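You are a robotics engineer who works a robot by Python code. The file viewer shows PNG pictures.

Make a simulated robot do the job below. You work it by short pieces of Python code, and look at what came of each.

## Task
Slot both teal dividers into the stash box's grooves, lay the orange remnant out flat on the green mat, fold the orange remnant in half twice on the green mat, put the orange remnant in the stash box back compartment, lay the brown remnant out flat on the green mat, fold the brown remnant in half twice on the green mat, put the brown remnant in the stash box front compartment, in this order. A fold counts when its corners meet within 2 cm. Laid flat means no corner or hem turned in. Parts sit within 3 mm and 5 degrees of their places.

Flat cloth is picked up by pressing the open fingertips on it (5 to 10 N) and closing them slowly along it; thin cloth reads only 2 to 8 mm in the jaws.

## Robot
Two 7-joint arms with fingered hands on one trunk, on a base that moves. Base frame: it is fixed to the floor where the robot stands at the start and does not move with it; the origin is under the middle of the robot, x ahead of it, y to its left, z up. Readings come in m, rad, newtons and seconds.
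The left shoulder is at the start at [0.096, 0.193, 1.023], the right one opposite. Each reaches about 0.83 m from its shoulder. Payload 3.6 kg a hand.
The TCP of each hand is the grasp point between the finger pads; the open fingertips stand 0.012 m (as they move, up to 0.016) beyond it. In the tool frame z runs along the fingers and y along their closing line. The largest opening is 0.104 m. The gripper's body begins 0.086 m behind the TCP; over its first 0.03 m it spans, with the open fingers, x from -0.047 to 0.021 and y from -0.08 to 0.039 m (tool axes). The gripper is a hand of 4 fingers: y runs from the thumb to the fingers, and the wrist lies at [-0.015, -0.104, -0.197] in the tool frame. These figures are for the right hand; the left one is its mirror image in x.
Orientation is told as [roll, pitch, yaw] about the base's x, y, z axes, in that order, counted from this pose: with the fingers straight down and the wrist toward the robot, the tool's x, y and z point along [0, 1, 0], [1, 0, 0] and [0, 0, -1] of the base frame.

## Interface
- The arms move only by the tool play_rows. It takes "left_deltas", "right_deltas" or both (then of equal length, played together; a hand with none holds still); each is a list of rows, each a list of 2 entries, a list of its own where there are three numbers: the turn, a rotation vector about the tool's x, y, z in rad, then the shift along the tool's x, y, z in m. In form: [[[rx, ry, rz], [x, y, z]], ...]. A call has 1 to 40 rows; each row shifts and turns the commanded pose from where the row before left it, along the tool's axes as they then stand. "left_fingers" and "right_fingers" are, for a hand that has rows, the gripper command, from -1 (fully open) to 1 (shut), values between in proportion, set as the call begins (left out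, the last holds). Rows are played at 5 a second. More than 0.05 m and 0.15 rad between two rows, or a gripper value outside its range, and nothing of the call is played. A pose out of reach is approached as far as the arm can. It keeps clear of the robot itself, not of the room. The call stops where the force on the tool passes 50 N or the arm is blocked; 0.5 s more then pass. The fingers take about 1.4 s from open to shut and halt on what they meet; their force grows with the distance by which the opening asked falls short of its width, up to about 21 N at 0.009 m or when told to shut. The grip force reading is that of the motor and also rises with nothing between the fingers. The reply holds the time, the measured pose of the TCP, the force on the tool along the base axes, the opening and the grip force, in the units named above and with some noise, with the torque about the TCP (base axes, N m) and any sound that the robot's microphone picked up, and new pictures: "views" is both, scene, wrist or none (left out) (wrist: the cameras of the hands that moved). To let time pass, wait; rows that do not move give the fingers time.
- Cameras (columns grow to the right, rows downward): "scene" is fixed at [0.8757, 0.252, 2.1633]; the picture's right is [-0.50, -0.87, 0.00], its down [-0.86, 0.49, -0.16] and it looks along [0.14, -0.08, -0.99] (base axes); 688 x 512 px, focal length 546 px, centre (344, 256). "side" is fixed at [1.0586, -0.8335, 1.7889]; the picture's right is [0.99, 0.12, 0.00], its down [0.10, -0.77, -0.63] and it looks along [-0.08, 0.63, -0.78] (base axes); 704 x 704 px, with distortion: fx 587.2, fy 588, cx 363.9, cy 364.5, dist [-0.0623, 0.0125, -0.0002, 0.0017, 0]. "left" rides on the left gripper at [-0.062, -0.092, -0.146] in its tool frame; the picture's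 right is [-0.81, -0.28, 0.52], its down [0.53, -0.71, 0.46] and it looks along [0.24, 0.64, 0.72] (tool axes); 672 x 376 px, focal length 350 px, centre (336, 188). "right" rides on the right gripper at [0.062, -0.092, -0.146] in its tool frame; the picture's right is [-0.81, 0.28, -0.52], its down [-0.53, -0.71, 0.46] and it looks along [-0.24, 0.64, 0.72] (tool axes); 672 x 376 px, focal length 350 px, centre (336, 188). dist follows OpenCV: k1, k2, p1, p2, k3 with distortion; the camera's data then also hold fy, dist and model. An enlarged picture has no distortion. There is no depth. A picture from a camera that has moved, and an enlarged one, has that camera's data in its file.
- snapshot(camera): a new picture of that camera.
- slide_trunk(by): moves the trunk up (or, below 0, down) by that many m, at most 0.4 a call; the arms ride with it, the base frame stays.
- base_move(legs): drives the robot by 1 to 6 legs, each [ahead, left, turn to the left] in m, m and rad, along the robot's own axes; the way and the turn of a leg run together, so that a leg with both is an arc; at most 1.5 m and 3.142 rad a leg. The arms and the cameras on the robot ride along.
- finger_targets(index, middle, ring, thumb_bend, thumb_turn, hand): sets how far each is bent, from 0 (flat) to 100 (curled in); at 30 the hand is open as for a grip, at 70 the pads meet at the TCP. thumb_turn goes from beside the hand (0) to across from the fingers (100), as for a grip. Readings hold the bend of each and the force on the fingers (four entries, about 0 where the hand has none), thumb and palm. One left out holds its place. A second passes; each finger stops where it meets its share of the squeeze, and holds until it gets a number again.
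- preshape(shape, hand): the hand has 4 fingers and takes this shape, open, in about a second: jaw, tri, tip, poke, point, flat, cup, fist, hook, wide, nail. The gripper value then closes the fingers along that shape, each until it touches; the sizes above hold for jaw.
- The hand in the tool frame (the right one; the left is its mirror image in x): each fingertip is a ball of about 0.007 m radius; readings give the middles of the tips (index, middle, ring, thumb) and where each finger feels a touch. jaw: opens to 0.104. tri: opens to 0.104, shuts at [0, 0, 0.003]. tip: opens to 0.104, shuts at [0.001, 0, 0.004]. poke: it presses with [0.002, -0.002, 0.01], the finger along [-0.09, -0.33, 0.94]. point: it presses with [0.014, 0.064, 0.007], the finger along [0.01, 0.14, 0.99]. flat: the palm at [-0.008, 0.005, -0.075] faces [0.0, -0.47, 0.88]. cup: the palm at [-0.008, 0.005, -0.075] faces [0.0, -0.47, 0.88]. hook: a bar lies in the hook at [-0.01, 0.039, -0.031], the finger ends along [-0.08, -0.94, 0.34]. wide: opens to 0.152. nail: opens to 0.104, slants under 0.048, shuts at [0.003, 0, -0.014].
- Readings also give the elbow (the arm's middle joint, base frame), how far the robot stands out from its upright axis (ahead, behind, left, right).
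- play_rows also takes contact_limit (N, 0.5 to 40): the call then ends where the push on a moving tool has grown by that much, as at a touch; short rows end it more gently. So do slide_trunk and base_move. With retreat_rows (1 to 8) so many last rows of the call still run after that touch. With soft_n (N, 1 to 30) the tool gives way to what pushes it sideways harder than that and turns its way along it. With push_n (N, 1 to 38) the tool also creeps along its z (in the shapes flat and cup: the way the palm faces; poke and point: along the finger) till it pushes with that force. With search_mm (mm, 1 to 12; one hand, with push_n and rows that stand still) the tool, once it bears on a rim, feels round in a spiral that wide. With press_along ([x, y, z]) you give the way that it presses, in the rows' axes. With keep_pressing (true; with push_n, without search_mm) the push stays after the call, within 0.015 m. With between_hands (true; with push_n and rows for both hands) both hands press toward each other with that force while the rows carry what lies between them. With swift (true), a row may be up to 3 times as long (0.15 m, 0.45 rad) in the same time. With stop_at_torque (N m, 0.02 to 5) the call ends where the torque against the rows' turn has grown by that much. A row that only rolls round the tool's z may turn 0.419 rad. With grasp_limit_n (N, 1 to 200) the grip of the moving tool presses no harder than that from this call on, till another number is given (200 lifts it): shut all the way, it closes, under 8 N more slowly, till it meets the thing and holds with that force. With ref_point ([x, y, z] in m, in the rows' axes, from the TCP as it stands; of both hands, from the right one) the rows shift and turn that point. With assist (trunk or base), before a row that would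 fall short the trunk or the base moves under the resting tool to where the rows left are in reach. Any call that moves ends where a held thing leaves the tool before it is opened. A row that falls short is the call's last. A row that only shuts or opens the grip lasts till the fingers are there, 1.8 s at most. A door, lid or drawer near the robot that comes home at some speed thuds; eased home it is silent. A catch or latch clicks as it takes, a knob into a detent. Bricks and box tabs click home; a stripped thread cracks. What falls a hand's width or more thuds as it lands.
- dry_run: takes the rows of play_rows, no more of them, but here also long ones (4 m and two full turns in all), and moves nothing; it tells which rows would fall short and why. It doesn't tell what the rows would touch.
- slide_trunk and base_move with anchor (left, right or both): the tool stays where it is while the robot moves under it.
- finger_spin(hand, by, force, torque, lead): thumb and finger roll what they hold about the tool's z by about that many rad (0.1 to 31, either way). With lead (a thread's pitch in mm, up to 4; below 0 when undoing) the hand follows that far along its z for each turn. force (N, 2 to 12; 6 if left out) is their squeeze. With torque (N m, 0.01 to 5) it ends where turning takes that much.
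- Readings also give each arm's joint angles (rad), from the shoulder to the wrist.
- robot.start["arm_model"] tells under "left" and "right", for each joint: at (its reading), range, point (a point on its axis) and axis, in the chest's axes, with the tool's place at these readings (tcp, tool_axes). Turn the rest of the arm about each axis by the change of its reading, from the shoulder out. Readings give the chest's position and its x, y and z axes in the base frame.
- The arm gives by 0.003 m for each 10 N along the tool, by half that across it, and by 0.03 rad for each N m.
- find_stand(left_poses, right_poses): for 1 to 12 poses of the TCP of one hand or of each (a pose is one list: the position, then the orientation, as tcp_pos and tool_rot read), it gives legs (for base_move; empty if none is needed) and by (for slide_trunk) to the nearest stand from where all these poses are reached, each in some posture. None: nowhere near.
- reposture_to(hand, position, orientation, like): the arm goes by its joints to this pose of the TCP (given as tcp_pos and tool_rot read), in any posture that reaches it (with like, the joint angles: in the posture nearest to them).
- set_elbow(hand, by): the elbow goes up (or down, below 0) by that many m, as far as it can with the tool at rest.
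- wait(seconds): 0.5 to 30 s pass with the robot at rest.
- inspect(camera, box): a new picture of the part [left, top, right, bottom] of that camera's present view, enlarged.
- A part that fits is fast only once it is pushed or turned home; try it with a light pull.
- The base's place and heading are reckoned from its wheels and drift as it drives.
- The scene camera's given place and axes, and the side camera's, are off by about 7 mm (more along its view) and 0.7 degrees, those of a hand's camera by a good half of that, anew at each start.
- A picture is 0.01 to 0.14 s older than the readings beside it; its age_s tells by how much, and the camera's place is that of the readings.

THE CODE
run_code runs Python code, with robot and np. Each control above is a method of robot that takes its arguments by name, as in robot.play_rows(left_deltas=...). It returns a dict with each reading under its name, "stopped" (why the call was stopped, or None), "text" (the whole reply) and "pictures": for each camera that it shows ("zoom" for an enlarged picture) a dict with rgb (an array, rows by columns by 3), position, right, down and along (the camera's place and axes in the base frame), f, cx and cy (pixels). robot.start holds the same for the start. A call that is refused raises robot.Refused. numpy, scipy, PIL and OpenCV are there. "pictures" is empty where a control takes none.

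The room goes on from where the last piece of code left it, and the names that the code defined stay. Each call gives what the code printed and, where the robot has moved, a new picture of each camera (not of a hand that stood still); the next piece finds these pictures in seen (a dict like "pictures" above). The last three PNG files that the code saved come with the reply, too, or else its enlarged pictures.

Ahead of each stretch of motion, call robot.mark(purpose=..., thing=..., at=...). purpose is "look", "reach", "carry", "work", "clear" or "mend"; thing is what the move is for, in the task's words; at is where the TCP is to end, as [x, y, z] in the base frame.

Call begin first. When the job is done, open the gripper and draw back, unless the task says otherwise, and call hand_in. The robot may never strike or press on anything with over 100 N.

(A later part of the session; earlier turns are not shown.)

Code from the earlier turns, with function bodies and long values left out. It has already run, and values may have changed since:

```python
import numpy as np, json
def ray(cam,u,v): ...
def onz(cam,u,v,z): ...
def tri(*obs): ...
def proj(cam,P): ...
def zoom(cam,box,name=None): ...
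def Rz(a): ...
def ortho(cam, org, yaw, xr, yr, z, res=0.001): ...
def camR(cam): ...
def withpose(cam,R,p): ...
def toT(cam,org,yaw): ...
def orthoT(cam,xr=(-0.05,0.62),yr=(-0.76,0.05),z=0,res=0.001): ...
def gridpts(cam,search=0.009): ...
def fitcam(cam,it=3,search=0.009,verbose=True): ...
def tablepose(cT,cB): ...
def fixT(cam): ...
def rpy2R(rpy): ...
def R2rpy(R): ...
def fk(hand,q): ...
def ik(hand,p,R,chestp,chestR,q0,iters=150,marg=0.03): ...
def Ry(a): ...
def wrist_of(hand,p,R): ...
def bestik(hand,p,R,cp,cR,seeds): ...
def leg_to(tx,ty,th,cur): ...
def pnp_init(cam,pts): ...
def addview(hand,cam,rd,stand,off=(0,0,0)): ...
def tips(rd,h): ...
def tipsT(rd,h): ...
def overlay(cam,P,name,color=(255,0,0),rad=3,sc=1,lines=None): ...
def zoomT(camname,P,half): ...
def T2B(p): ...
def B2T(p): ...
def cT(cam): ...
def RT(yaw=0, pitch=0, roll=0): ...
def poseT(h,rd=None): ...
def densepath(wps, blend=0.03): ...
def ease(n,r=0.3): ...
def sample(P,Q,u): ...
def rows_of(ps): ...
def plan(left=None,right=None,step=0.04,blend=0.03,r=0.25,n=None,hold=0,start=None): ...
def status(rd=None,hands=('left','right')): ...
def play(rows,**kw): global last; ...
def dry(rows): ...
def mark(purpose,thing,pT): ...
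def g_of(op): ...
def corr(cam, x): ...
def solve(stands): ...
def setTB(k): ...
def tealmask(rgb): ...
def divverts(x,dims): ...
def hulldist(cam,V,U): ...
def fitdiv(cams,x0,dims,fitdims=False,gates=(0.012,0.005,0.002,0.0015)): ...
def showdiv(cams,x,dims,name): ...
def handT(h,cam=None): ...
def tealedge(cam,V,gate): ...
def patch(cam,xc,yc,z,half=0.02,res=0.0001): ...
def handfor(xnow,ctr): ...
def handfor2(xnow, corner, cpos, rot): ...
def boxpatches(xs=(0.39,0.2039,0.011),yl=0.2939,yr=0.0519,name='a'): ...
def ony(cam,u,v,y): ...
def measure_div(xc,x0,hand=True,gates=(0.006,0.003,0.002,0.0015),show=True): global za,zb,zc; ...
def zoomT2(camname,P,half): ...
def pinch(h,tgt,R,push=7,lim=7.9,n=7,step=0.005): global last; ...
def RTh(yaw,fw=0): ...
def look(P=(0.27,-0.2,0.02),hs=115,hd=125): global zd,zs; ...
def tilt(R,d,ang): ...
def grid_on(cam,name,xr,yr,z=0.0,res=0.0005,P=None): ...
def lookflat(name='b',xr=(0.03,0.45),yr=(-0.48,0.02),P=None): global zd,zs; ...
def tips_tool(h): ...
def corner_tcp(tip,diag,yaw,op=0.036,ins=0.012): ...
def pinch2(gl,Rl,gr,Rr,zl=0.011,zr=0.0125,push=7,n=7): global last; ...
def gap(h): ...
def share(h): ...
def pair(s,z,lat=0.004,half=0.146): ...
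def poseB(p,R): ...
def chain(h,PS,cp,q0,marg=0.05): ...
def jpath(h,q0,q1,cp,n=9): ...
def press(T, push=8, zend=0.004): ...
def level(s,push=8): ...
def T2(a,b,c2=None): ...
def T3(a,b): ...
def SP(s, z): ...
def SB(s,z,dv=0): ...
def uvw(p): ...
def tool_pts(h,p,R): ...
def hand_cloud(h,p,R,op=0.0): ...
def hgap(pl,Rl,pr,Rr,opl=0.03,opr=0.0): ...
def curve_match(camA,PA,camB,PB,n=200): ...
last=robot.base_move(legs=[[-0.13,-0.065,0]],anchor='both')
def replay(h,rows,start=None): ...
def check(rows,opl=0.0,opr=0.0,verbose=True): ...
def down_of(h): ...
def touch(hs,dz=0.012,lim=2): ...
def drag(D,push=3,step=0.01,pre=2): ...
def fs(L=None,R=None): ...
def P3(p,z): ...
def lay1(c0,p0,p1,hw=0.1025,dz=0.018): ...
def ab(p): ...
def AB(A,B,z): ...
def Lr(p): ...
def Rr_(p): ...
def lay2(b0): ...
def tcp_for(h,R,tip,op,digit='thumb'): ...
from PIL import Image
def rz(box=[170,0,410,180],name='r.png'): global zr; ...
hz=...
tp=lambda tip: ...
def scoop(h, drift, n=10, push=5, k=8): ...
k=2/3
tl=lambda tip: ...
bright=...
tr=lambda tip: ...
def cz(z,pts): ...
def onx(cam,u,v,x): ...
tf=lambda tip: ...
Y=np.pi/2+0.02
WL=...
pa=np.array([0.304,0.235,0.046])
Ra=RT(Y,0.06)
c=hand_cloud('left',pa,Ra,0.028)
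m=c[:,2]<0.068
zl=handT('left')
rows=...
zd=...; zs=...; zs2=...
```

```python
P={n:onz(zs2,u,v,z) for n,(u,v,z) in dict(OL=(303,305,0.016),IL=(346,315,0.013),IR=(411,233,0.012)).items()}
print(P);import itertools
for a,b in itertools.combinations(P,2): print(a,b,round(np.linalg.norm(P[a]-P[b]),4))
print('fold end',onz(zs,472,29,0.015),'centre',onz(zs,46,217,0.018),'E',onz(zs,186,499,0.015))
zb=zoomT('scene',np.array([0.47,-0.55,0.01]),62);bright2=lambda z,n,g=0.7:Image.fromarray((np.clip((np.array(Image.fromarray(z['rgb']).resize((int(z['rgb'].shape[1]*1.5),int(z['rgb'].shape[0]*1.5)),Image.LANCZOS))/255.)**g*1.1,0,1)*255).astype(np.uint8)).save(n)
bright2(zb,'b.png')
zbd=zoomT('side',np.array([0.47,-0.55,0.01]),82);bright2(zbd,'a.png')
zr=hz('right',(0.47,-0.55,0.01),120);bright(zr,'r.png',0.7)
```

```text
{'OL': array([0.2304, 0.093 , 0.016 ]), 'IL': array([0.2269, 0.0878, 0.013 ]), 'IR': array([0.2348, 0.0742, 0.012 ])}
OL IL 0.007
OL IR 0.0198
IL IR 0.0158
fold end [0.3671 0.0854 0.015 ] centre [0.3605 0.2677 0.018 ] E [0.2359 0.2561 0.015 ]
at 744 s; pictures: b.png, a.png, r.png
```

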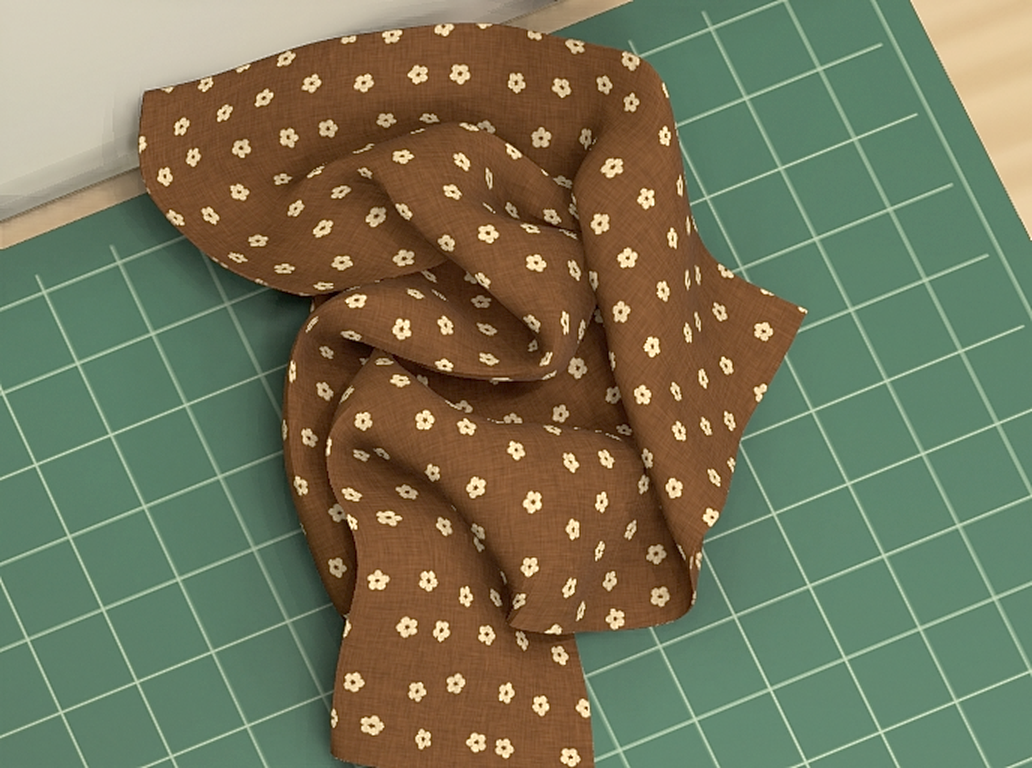

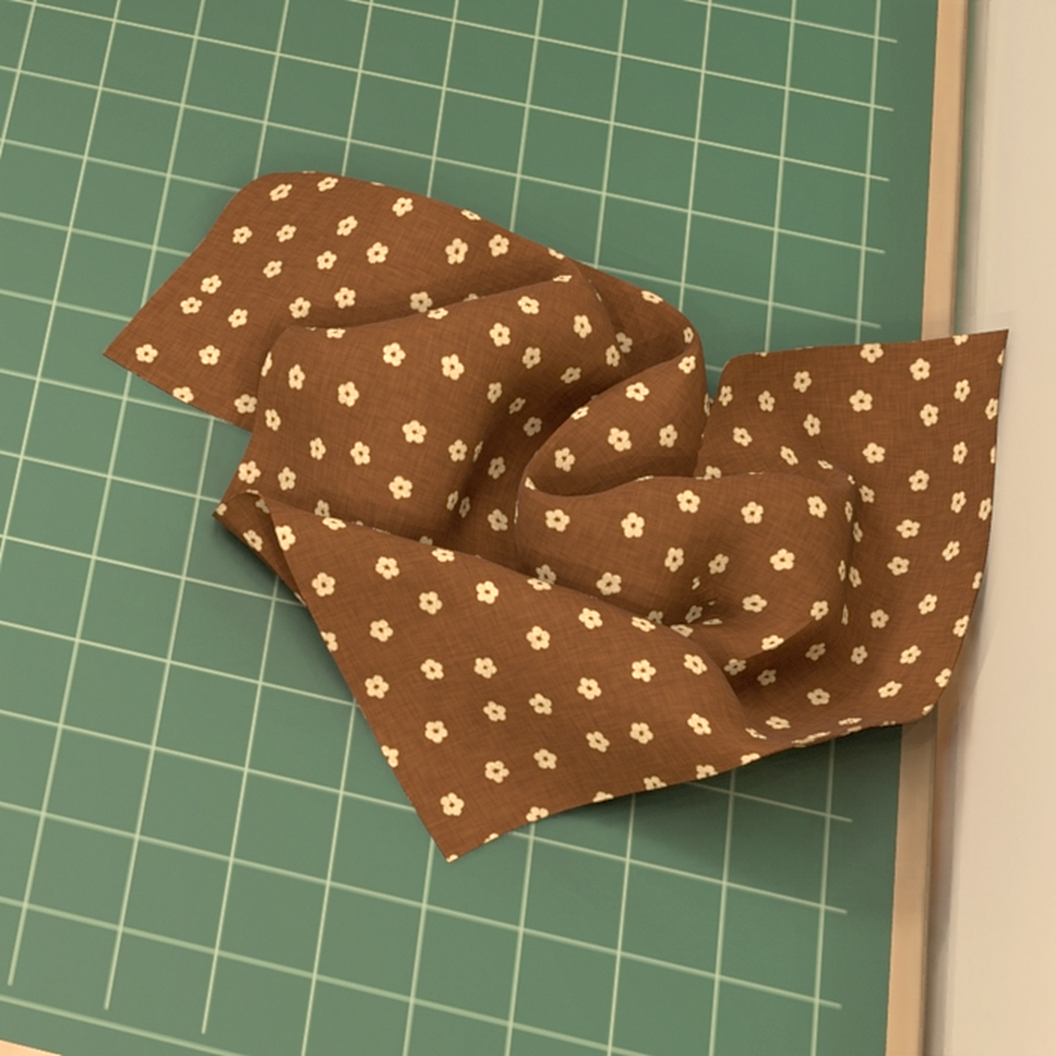

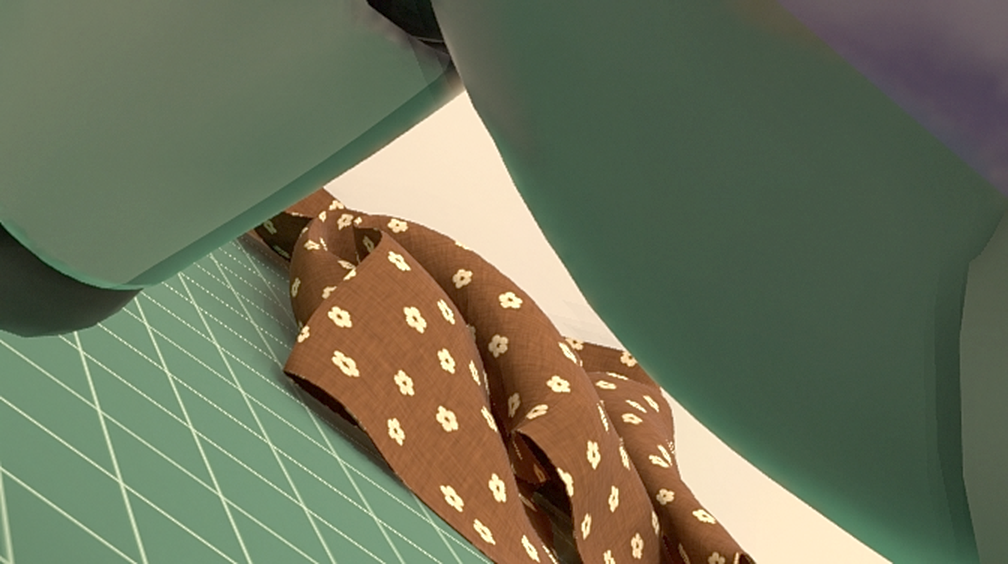

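```python
print('ridge',onz(zs,200,425,0.022),onz(zs,170,335,0.022),'edge',onz(zs,165,450,0.022),onz(zs,140,395,0.022))
Rt=RT(-1.38,0.0)
pt=tcp_for('left',Rt,(0.252,0.2465,0.0),0.086);print(pt)
c=hand_cloud('left',np.r_[pt[:2],0.02],Rt,0.104);m=c[:,2]<0.075;print('under rim y',c[m,1].min(),c[m,1].max(),'x',c[m,0].min(),c[m,0].max())
rows=plan(left=[((0.262,0.03,0.15),RT(-0.9,0.1)),((pt[0],pt[1]-0.02,0.125),Rt),((pt[0],pt[1],0.052),Rt)],step=0.042,blend=0.04)
mark('reach','orange remnant',(pt[0],pt[1],0.024))
if check(rows,0.09,0.02):
    play(rows,left_fingers=g_of(0.086));print(tipsT(last,'left'))
    zl=handT('left');Image.fromarray(zl['rgb']).resize((1008,564)).save('l.png')
    zd=zoomT('side',np.array([0.29,0.19,0.04]),50);Image.fromarray(zd['rgb']).save('a.png')
```

```text
ridge [0.2597 0.2397 0.022 ] [0.2972 0.2382 0.022 ] edge [0.2558 0.2556 0.022 ] [0.2797 0.2572 0.022 ]
[0.2617 0.1964 0.003 ]
under rim y 0.11819469597327484 0.27430388176525533 x 0.23528709602178796 0.3153964549559789
rows 13 min gap 0.158 at 0 dist [0.213 0.5  ] | every row is in reach
left T [0.262  0.1964 0.0514] rpy [ 0.     0.002 -1.383] F [ 0.1 -0.4  0.9] M [0.01, 0.0, 0.05] open 0.0873 grip 0.0 ff [0.0, 0.1, 0.0, 0.0, 0.0, 0.1] elbow [-0.02  0.23  0.29] q [ 2.13  1.01 -1.8   0.87  2.37 -1.42 -1.65]
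  > left joints allow a turn about the tool's z of: [0.349, -4.363]
  > stops so far: 1, the hardest at 63 N
[[0.2647 0.1455 0.0472]
 [0.2827 0.1492 0.0472]
 [0.2985 0.1517 0.0516]
 [0.2522 0.2466 0.0486]]
at 747 s; pictures: scene, left, side, l.png, a.png
```

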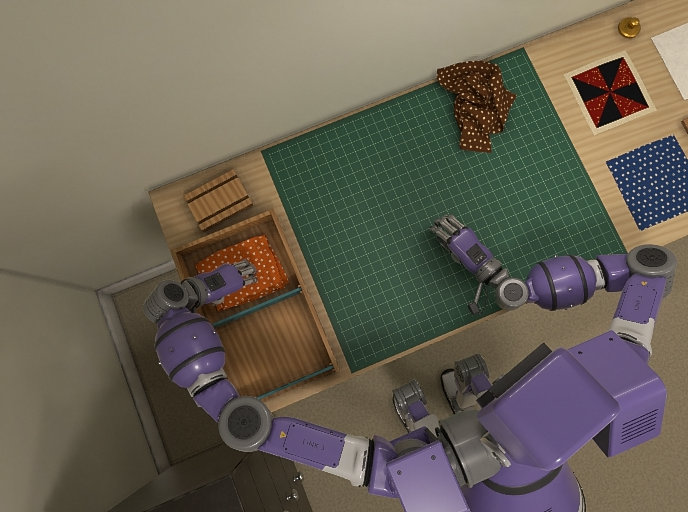

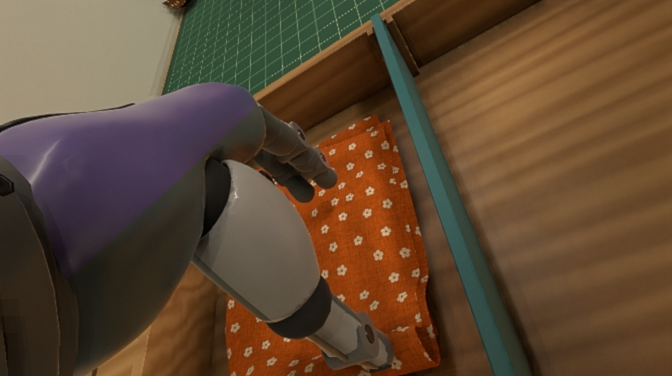

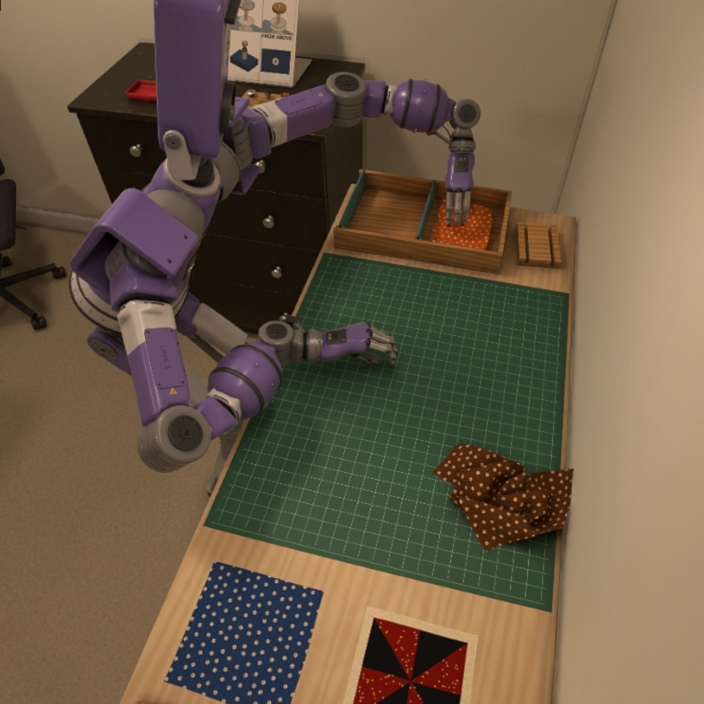

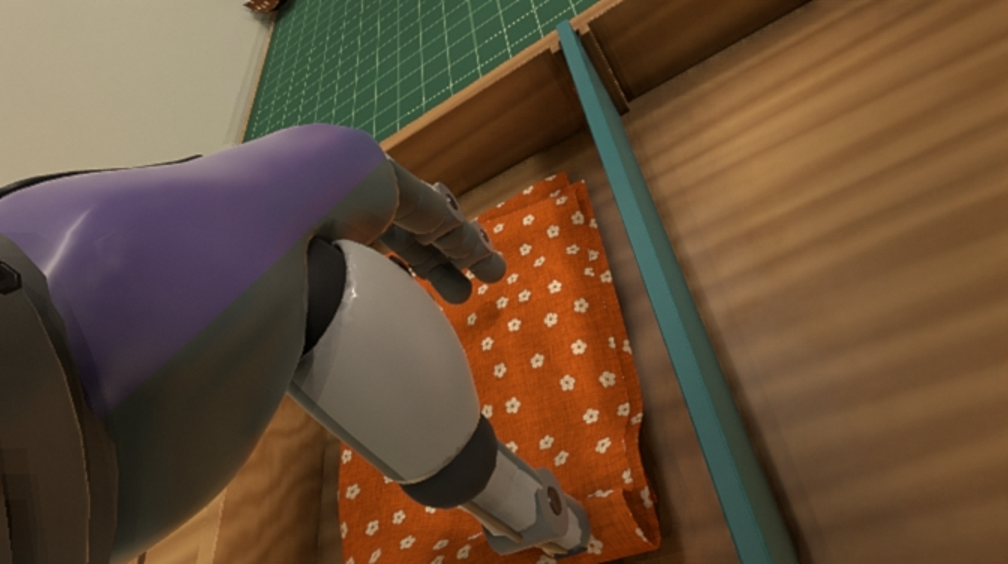

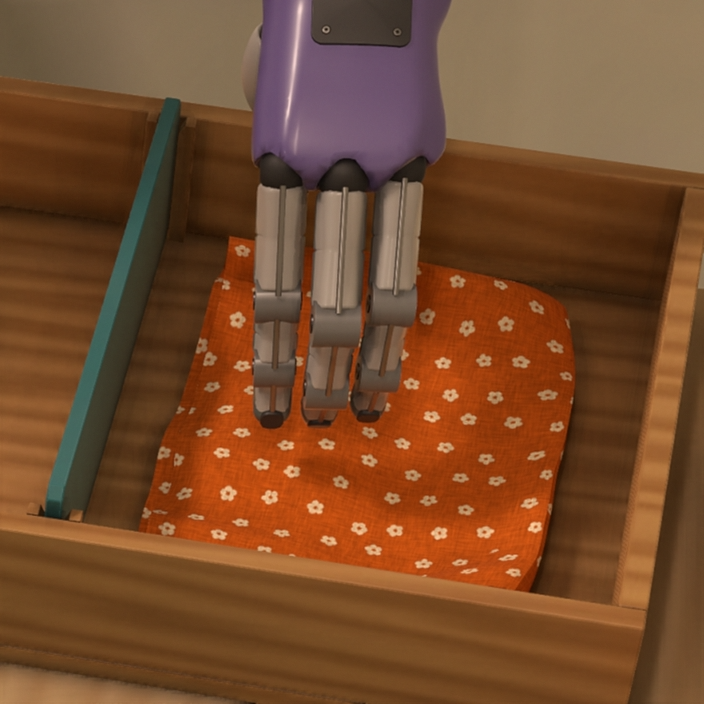

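```python
zl=hz('left',(0.238,0.24,0.02),65);bright(zl,'l.png',0.6)
zl2=hz('left',(0.232,0.09,0.012),55,'r.png');bright(zl2,'r.png',0.6)
```

```text
at 747 s; pictures: l.png, r.png
```

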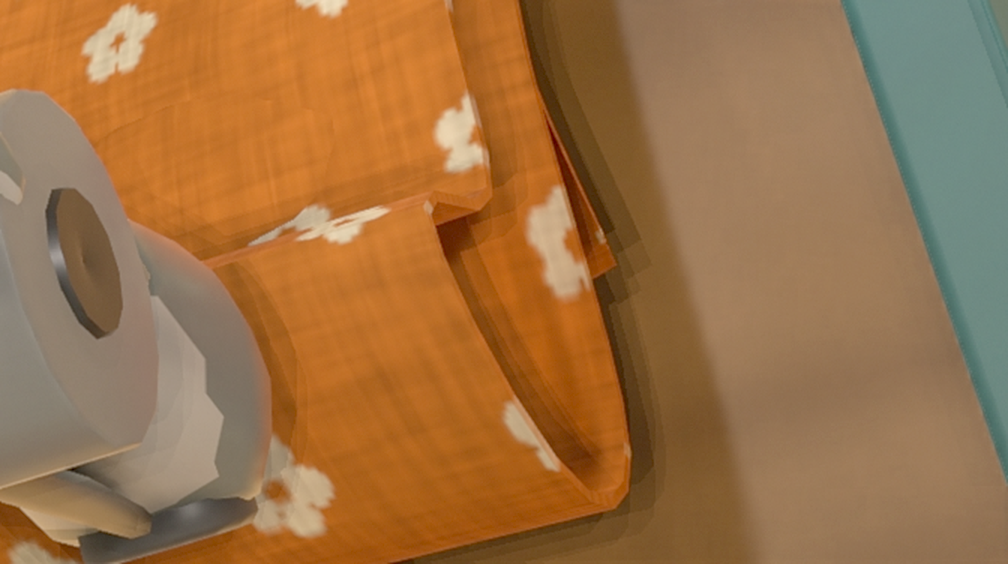

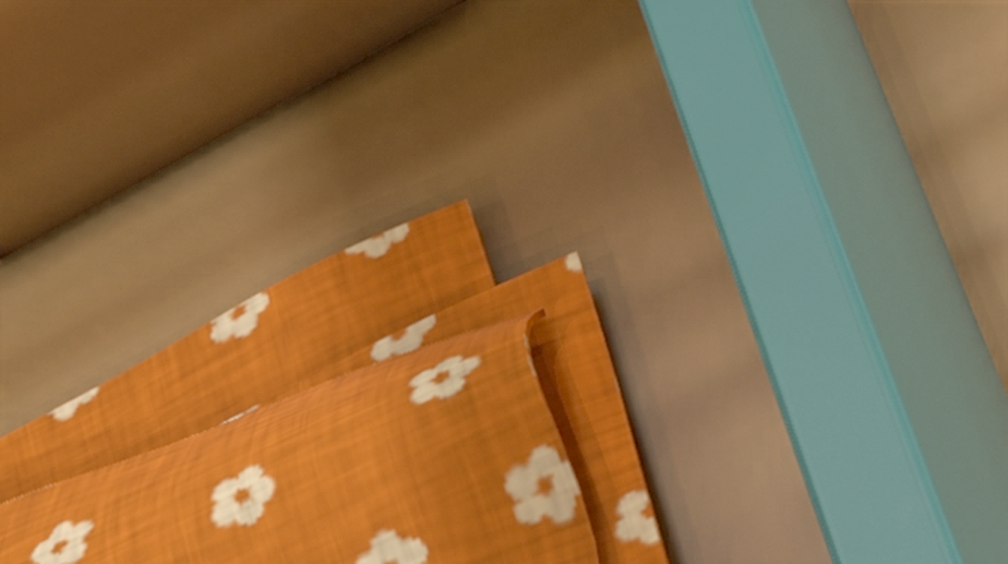

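```python
for nm,uv in[('bottom corner',(614,263)),('ridge top',(430,205)),('valley',(487,198)),('top end',(605,505)),('IL end',(630,470)),('ridge in',(215,262))]:
    print(nm,[np.round(onz(zl,uv[0]*k,uv[1]*k,zz),4) for zz in (0.011,0.018,0.025,0.032)])
print('side',[ [np.round(onz(zd,u,v,zz),4) for zz in (0.018,0.025,0.032)] for u,v in[(229,237),(222,278)]])
print(tri((zl,605*k,505*k),(zd,229,237)))
```

```text
bottom corner [array([0.2334, 0.2385, 0.011 ]), array([0.2315, 0.24  , 0.018 ]), array([0.2297, 0.2414, 0.025 ]), array([0.2278, 0.2428, 0.032 ])]
ridge top [array([0.2444, 0.2323, 0.011 ]), array([0.2421, 0.234 , 0.018 ]), array([0.2399, 0.2356, 0.025 ]), array([0.2376, 0.2373, 0.032 ])]
valley [array([0.2405, 0.2328, 0.011 ]), array([0.2384, 0.2345, 0.018 ]), array([0.2362, 0.2361, 0.025 ]), array([0.2341, 0.2378, 0.032 ])]
top end [array([0.238 , 0.2518, 0.011 ]), array([0.236 , 0.2527, 0.018 ]), array([0.2339, 0.2536, 0.025 ]), array([0.2319, 0.2546, 0.032 ])]
IL end [array([0.2359, 0.2502, 0.011 ]), array([0.2339, 0.2512, 0.018 ]), array([0.232 , 0.2522, 0.025 ]), array([0.2301, 0.2532, 0.032 ])]
ridge in [array([0.2604, 0.2323, 0.011 ]), array([0.2575, 0.2339, 0.018 ]), array([0.2547, 0.2356, 0.025 ]), array([0.2518, 0.2373, 0.032 ])]
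side [[array([0.2309, 0.2804, 0.018 ]), array([0.2318, 0.2706, 0.025 ]), array([0.2327, 0.2608, 0.032 ])], [array([0.2325, 0.2543, 0.018 ]), array([0.2335, 0.2447, 0.025 ]), array([0.2344, 0.2351, 0.032 ])]]
(array([0.2321, 0.2553, 0.0354]), [0.0012, 0.0012])
at 747 s; pictures: none, as the robot has not moved
```

```python
for nm,a,b in[('OL',(545,312),(303,305)),('IL',(577,253),(346,315)),('IR',(467,200),(411,233)),('f1',(445,378),(224,277)),('f2',(243,497),(170,168)),('f3',(543,487),(163,338)),('f4',(62,541),(160,53))]:
    print(nm,tri((zl2,a[0]*k,a[1]*k),(zs2,*b)))
```

```text
OL (array([0.2306, 0.0933, 0.0107]), [0.0006, 0.0006])
IL (array([0.2269, 0.0879, 0.0097]), [0.0005, 0.0005])
IR (array([0.2349, 0.0743, 0.008 ]), [0.0005, 0.0005])
f1 (array([0.2379, 0.1022, 0.0182]), [0.0007, 0.0007])
f2 (array([0.2565, 0.1036, 0.0179]), [0.0006, 0.0006])
f3 (array([0.2334, 0.1143, 0.0152]), [0.0006, 0.0006])
f4 (array([0.2733, 0.0986, 0.0178]), [0.0007, 0.0007])
at 747 s; pictures: none, as the robot has not moved
```

```python
Rb=RT(-1.5,-0.2)
tb=lambda tip: tcp_for('left',Rb,tip,0.087,'fingers')
pe=tb((0.249,0.103,0.023))
c=hand_cloud('left',pe,Rb,0.087);m=c[:,2]<0.075;print('under rim y',c[m,1].min(),c[m,1].max(),'x',c[m,0].min(),c[m,0].max())
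mark('work','orange remnant',pe)
rows=plan(left=[(tb((0.25,0.132,0.034)),Rb),(tb((0.249,0.126,0.0235)),Rb)],step=0.012,blend=0.008)
if check(rows,0.09,0.02):
    play(rows);t=tipsT(last,'left');print(t)
    dz=0.0225-t[:2,2].mean();p0,R0_=poseT('left')
    play(plan(left=[(p0+[0,-0.006,dz],R0_),(p0+[0,0.103-t[:2,1].mean(),dz],R0_)],step=0.005,blend=0.003),contact_limit=2);print(tipsT(last,'left'))
    zl2=hz('left',(0.235,0.088,0.012),55,'l.png');bright(zl2,'l.png',0.6)
    zs2=zoomT('scene',np.array([0.235,0.085,0.01]),20);Image.fromarray(zs2['rgb']).save('c.png')
```

```text
under rim y 0.07318034315307953 0.20954467928031228 x 0.2270283783694072 0.2884178838084352
rows 10 min gap 0.374 at 9 dist [0.477 0.499] | every row is in reach
left T [0.2437 0.1752 0.0385] rpy [ 0.003  0.199 -1.499] F [0.5 0.7 0.1] M [-0.02, 0.02, -0.02] open 0.0873 grip 0.0 ff [0.1, 0.0, 0.0, 0.0, 0.0, 0.0] elbow [-0.03  0.24  0.31] q [ 2.22  1.05 -1.9   1.16  2.17 -1.32 -1.52]
  > left joints allow a turn about the tool's z of: [1.571, -4.014]
  > stops so far: 1, the hardest at 63 N
[[0.2404 0.1262 0.0245]
 [0.2587 0.1277 0.0246]
 [0.2747 0.1275 0.0288]
 [0.2399 0.2258 0.0458]]
left T [0.2442 0.1518 0.0359] rpy [ 0.003  0.199 -1.499] F [ 0.2 -0.9 -0.1] M [0.03, 0.01, -0.03] open 0.0873 grip 0.1 ff [0.0, 0.0, 0.0, 0.0, 0.1, 0.0] elbow [-0.03  0.23  0.31] q [ 2.22  1.05 -1.89  1.24  2.15 -1.28 -1.45]
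  > left joints allow a turn about the tool's z of: [1.745, -4.014]
  > stops so far: 1, the hardest at 63 N
[[0.2408 0.1028 0.0219]
 [0.2592 0.1043 0.022 ]
 [0.2752 0.1042 0.0262]
 [0.2403 0.2024 0.0431]]
at 751 s; pictures: scene, left, side, l.png, c.png
```

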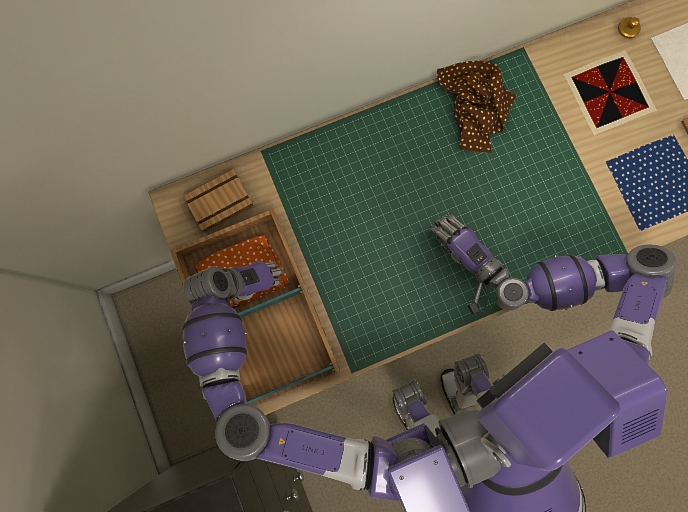

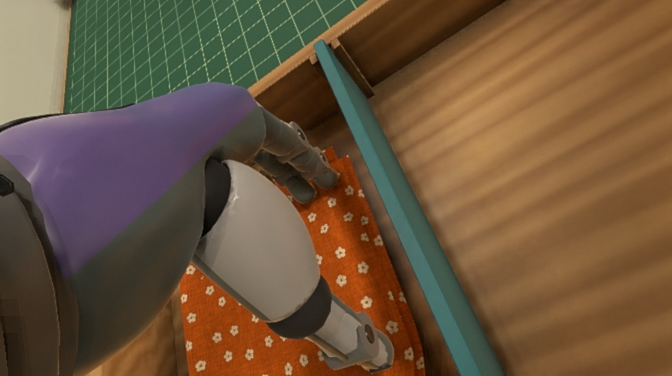

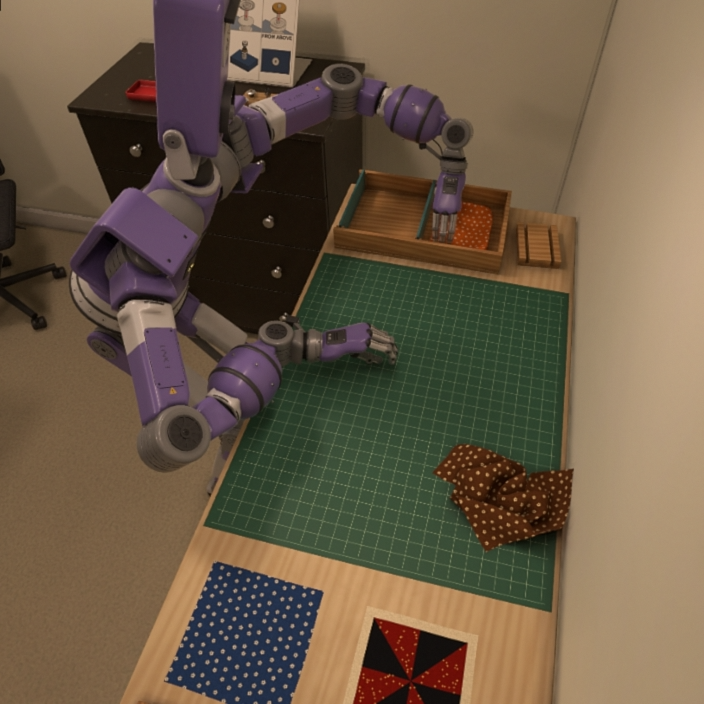

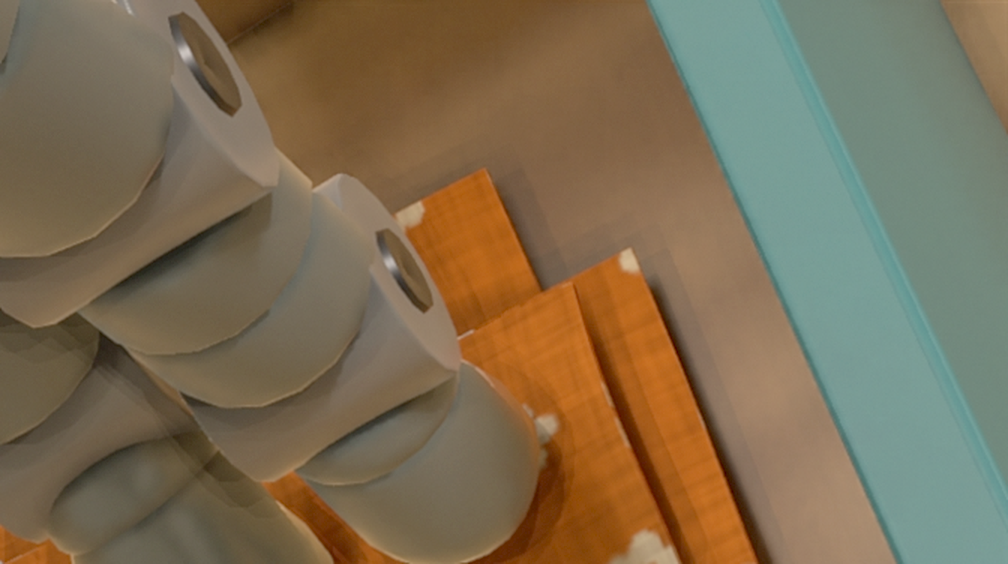

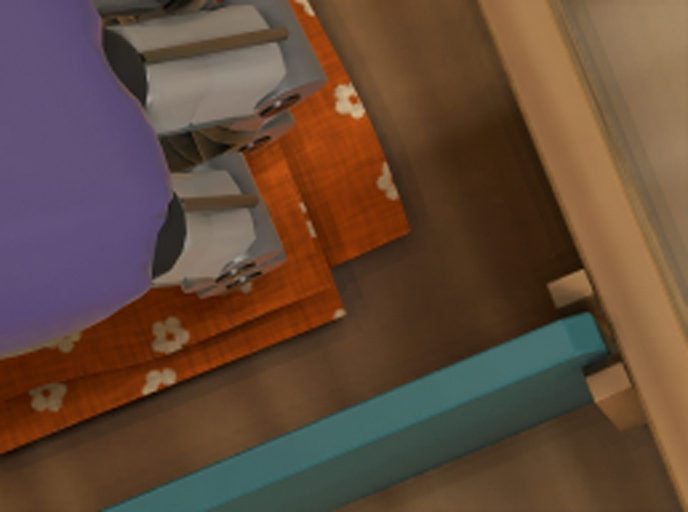

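```python
p0,R0_=poseT('left')
play(plan(left=[(p0+[0,-0.001,-0.0025],R0_),(p0+[0,-0.008,-0.003],R0_)],step=0.003,blend=0.001),contact_limit=2);print(tipsT(last,'left'))
zl2=hz('left',(0.235,0.088,0.012),55,'l.png');bright(zl2,'l.png',0.6)
zs2=zoomT('scene',np.array([0.235,0.085,0.01]),20);Image.fromarray(zs2['rgb']).save('c.png')
```

```text
left T [0.2439 0.1439 0.0326] rpy [ 0.002  0.199 -1.496] F [ 0.5 -0.1  0.8] M [0.03, 0.01, 0.03] open 0.0873 grip 0.0 ff [0.1, 0.0, 0.0, 0.0, 0.0, 0.1] elbow [-0.03  0.23  0.31] q [ 2.26  1.04 -1.96  1.27  2.18 -1.24 -1.44]
  > left joints allow a turn about the tool's z of: [1.745, -3.84]
  > stops so far: 1, the hardest at 63 N
[[0.2407 0.0949 0.0186]
 [0.259  0.0964 0.0186]
 [0.275  0.0963 0.0229]
 [0.2399 0.1945 0.0398]]
at 753 s; pictures: scene, left, side, l.png, c.png
```

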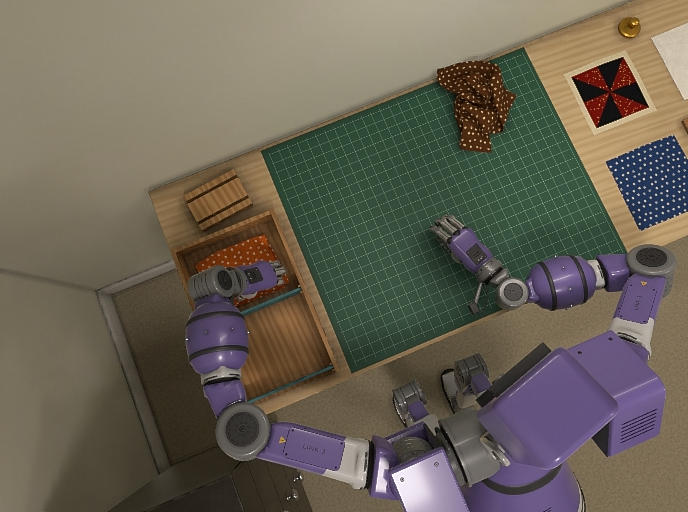

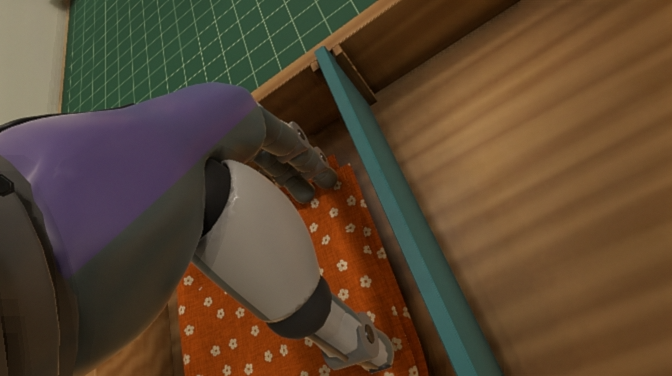

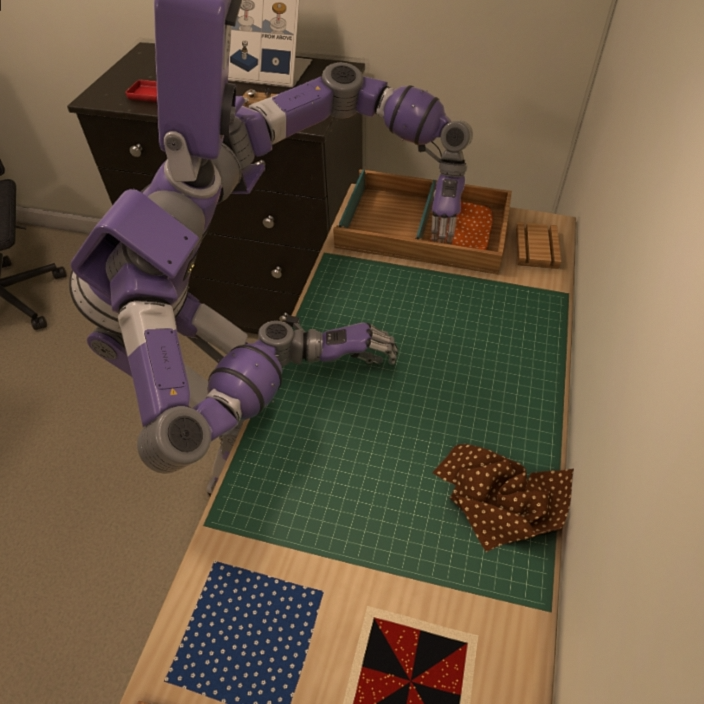

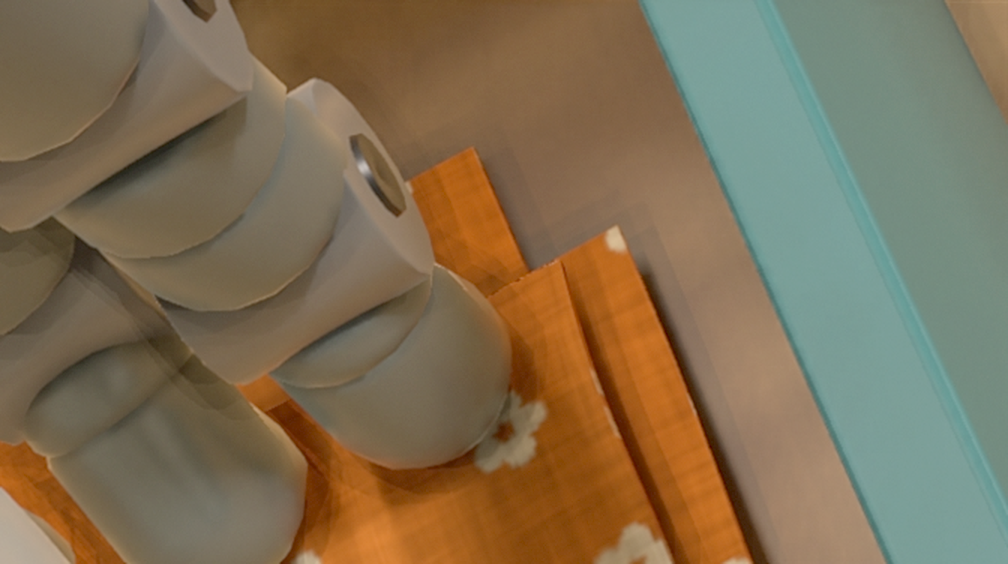

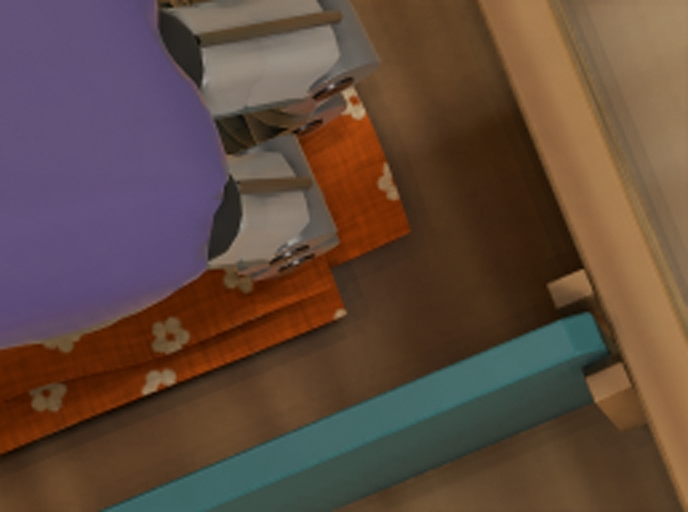

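```python
p0,R0_=poseT('left')
mark('clear','orange remnant',p0+[0,0.03,0.02])
play(plan(left=[(p0+[0,0.002,0.016],R0_),(p0+[0.003,0.03,0.022],R0_)],step=0.012,blend=0.006));print(tipsT(last,'left'))
zl2=hz('left',(0.235,0.088,0.012),55,'l.png');bright(zl2,'l.png',0.6)
zs2=zoomT('scene',np.array([0.235,0.085,0.01]),20);Image.fromarray(zs2['rgb']).save('c.png')
```

```text
left T [0.2473 0.1736 0.0556] rpy [ 0.002  0.196 -1.498] F [-1.1  0.3 -0.1] M [-0.03, 0.0, 0.01] open 0.0873 grip 0.1 ff [0.1, 0.0, 0.0, 0.0, 0.1, 0.0] elbow [-0.03  0.24  0.31] q [ 2.28  1.04 -1.92  1.16  2.19 -1.35 -1.5 ]
  > left joints allow a turn about the tool's z of: [1.571, -4.189]
  > stops so far: 1, the hardest at 63 N
[[0.244  0.1246 0.0417]
 [0.2624 0.1261 0.0418]
 [0.2784 0.126  0.0461]
 [0.2434 0.2242 0.0627]]
at 754 s; pictures: scene, left, side, l.png, c.png
```

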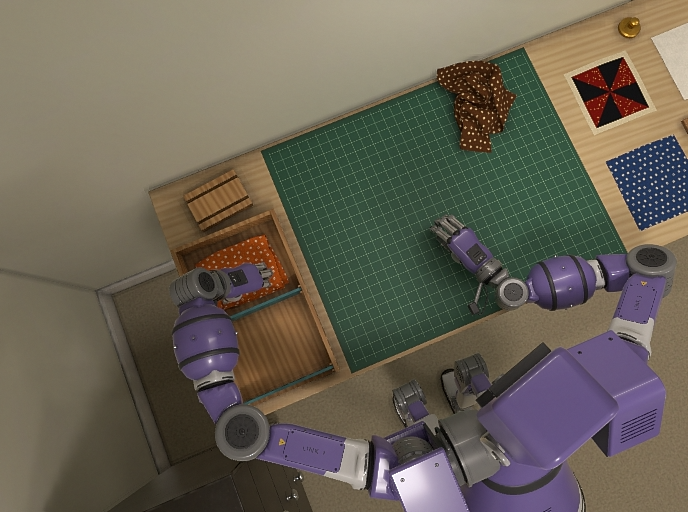

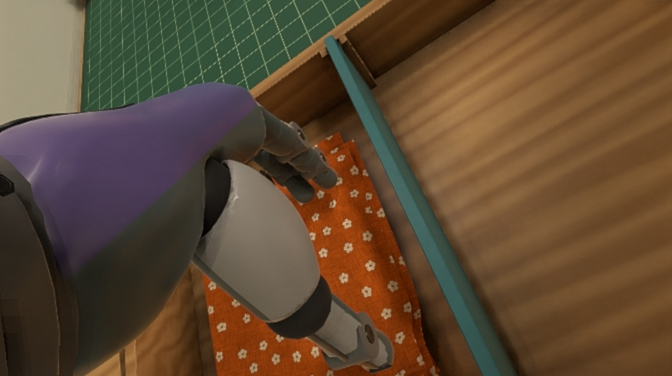

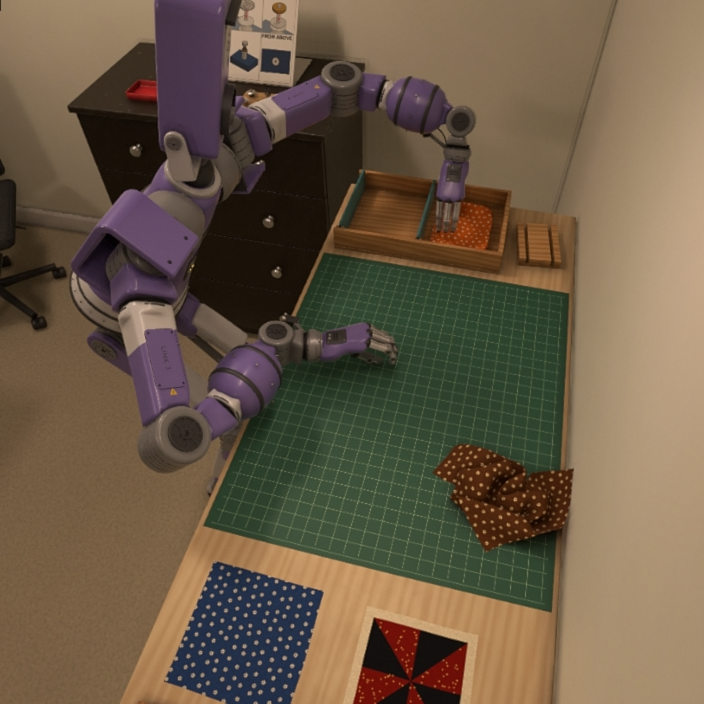

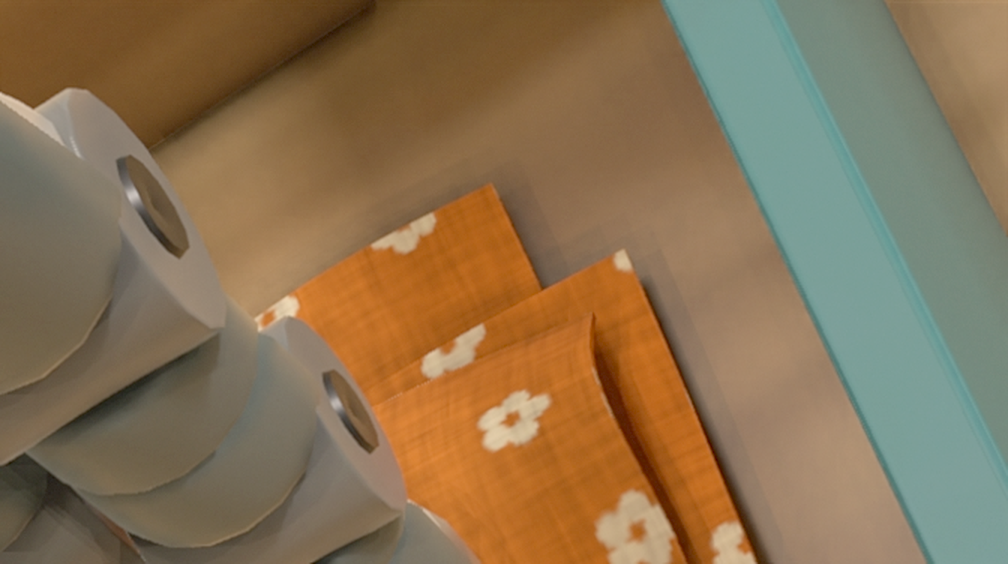

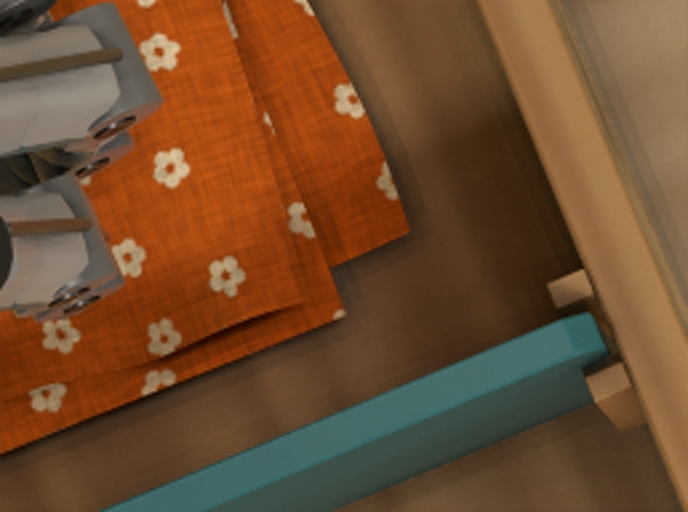

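```python
Rt=RT(-1.42,0.033)
pt=tcp_for('left',Rt,(0.251,0.247,0.0),0.086)
mark('work','orange remnant',(pt[0],pt[1],0.022))
rows=plan(left=[((pt[0],pt[1],0.052),Rt)],step=0.02)
if check(rows,0.09,0.02):
    play(rows);print(tipsT(last,'left'))
    s=press({'left':((pt[0],pt[1]),Rt)},push=5,zend=0.012);print(tipsT(last,'left'))
    zl=hz('left',(0.24,0.225,0.015),80);bright(zl,'l.png',0.6)
    zs2=zoomT('scene',np.array([0.235,0.085,0.01]),20);Image.fromarray(zs2['rgb']).save('c.png')
    zd=zoomT('side',np.array([0.29,0.19,0.04]),50);Image.fromarray(zd['rgb']).save('a.png')
```

```text
rows 5 min gap 0.377 at 0 dist [0.479 0.5  ] | every row is in reach
left T [0.2575 0.1974 0.0494] rpy [-0.    -0.033 -1.422] F [ 0.4 -0.1  0. ] M [-0.01, 0.01, 0.02] open 0.0873 grip 0.1 ff [0.0, 0.0, 0.0, 0.0, 0.0, 0.0] elbow [-0.02  0.23  0.29] q [ 2.13  1.01 -1.81  0.84  2.42 -1.46 -1.71]
  > left joints allow a turn about the tool's z of: [0.349, -4.363]
  > stops so far: 1, the hardest at 63 N
[[0.2582 0.1464 0.047 ]
 [0.2764 0.1493 0.047 ]
 [0.2922 0.1514 0.0514]
 [0.2497 0.2479 0.0448]]
STOPPED: stopped in row 8 (left hand): the force on the tool changed by as much as was asked; the commanded pose now lies on the row's line, as far along as the tool got
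left T [0.2585 0.1958 0.0215] rpy [ 0.004 -0.03  -1.422] F [-0.3  0.5  1. ] M [0.04, 0.02, -0.03] open 0.0873 grip 0.1 ff [0.1, 0.0, 0.0, 0.0, 0.1, 0.0] elbow [-0.01  0.22  0.28] q [ 2.05  0.98 -1.81  0.79  2.44 -1.42 -1.77]
  > left joints allow a turn about the tool's z of: [0.349, -1.047]
  > stops so far: 1, the hardest at 63 N
  > stopped in row 8 (left hand): the force on the tool changed by as much as was asked; the commanded pose now lies on the row's line, as far along as the tool got
left T [0.2597 0.1954 0.021 ] rpy [ 0.004 -0.029 -1.422] F [0.6 1.3 5.7] M [0.16, 0.01, 0.05] open 0.0865 grip 0.0 ff [0.1, 0.1, 0.0, 0.0, 0.0, 0.1] elbow [-0.01  0.22  0.28] q [ 2.05  0.97 -1.81  0.79  2.44 -1.42 -1.77]
  > left joints allow a turn about the tool's z of: [0.349, -1.047]
  > stops so far: 1, the hardest at 63 N
{'left': (-0.0281, 5.7)}
[[0.2604 0.1444 0.0183]
 [0.2786 0.1473 0.0184]
 [0.2944 0.1494 0.0228]
 [0.2519 0.2464 0.0161]]
at 759 s; pictures: scene, left, side, l.png, c.png, a.png
```

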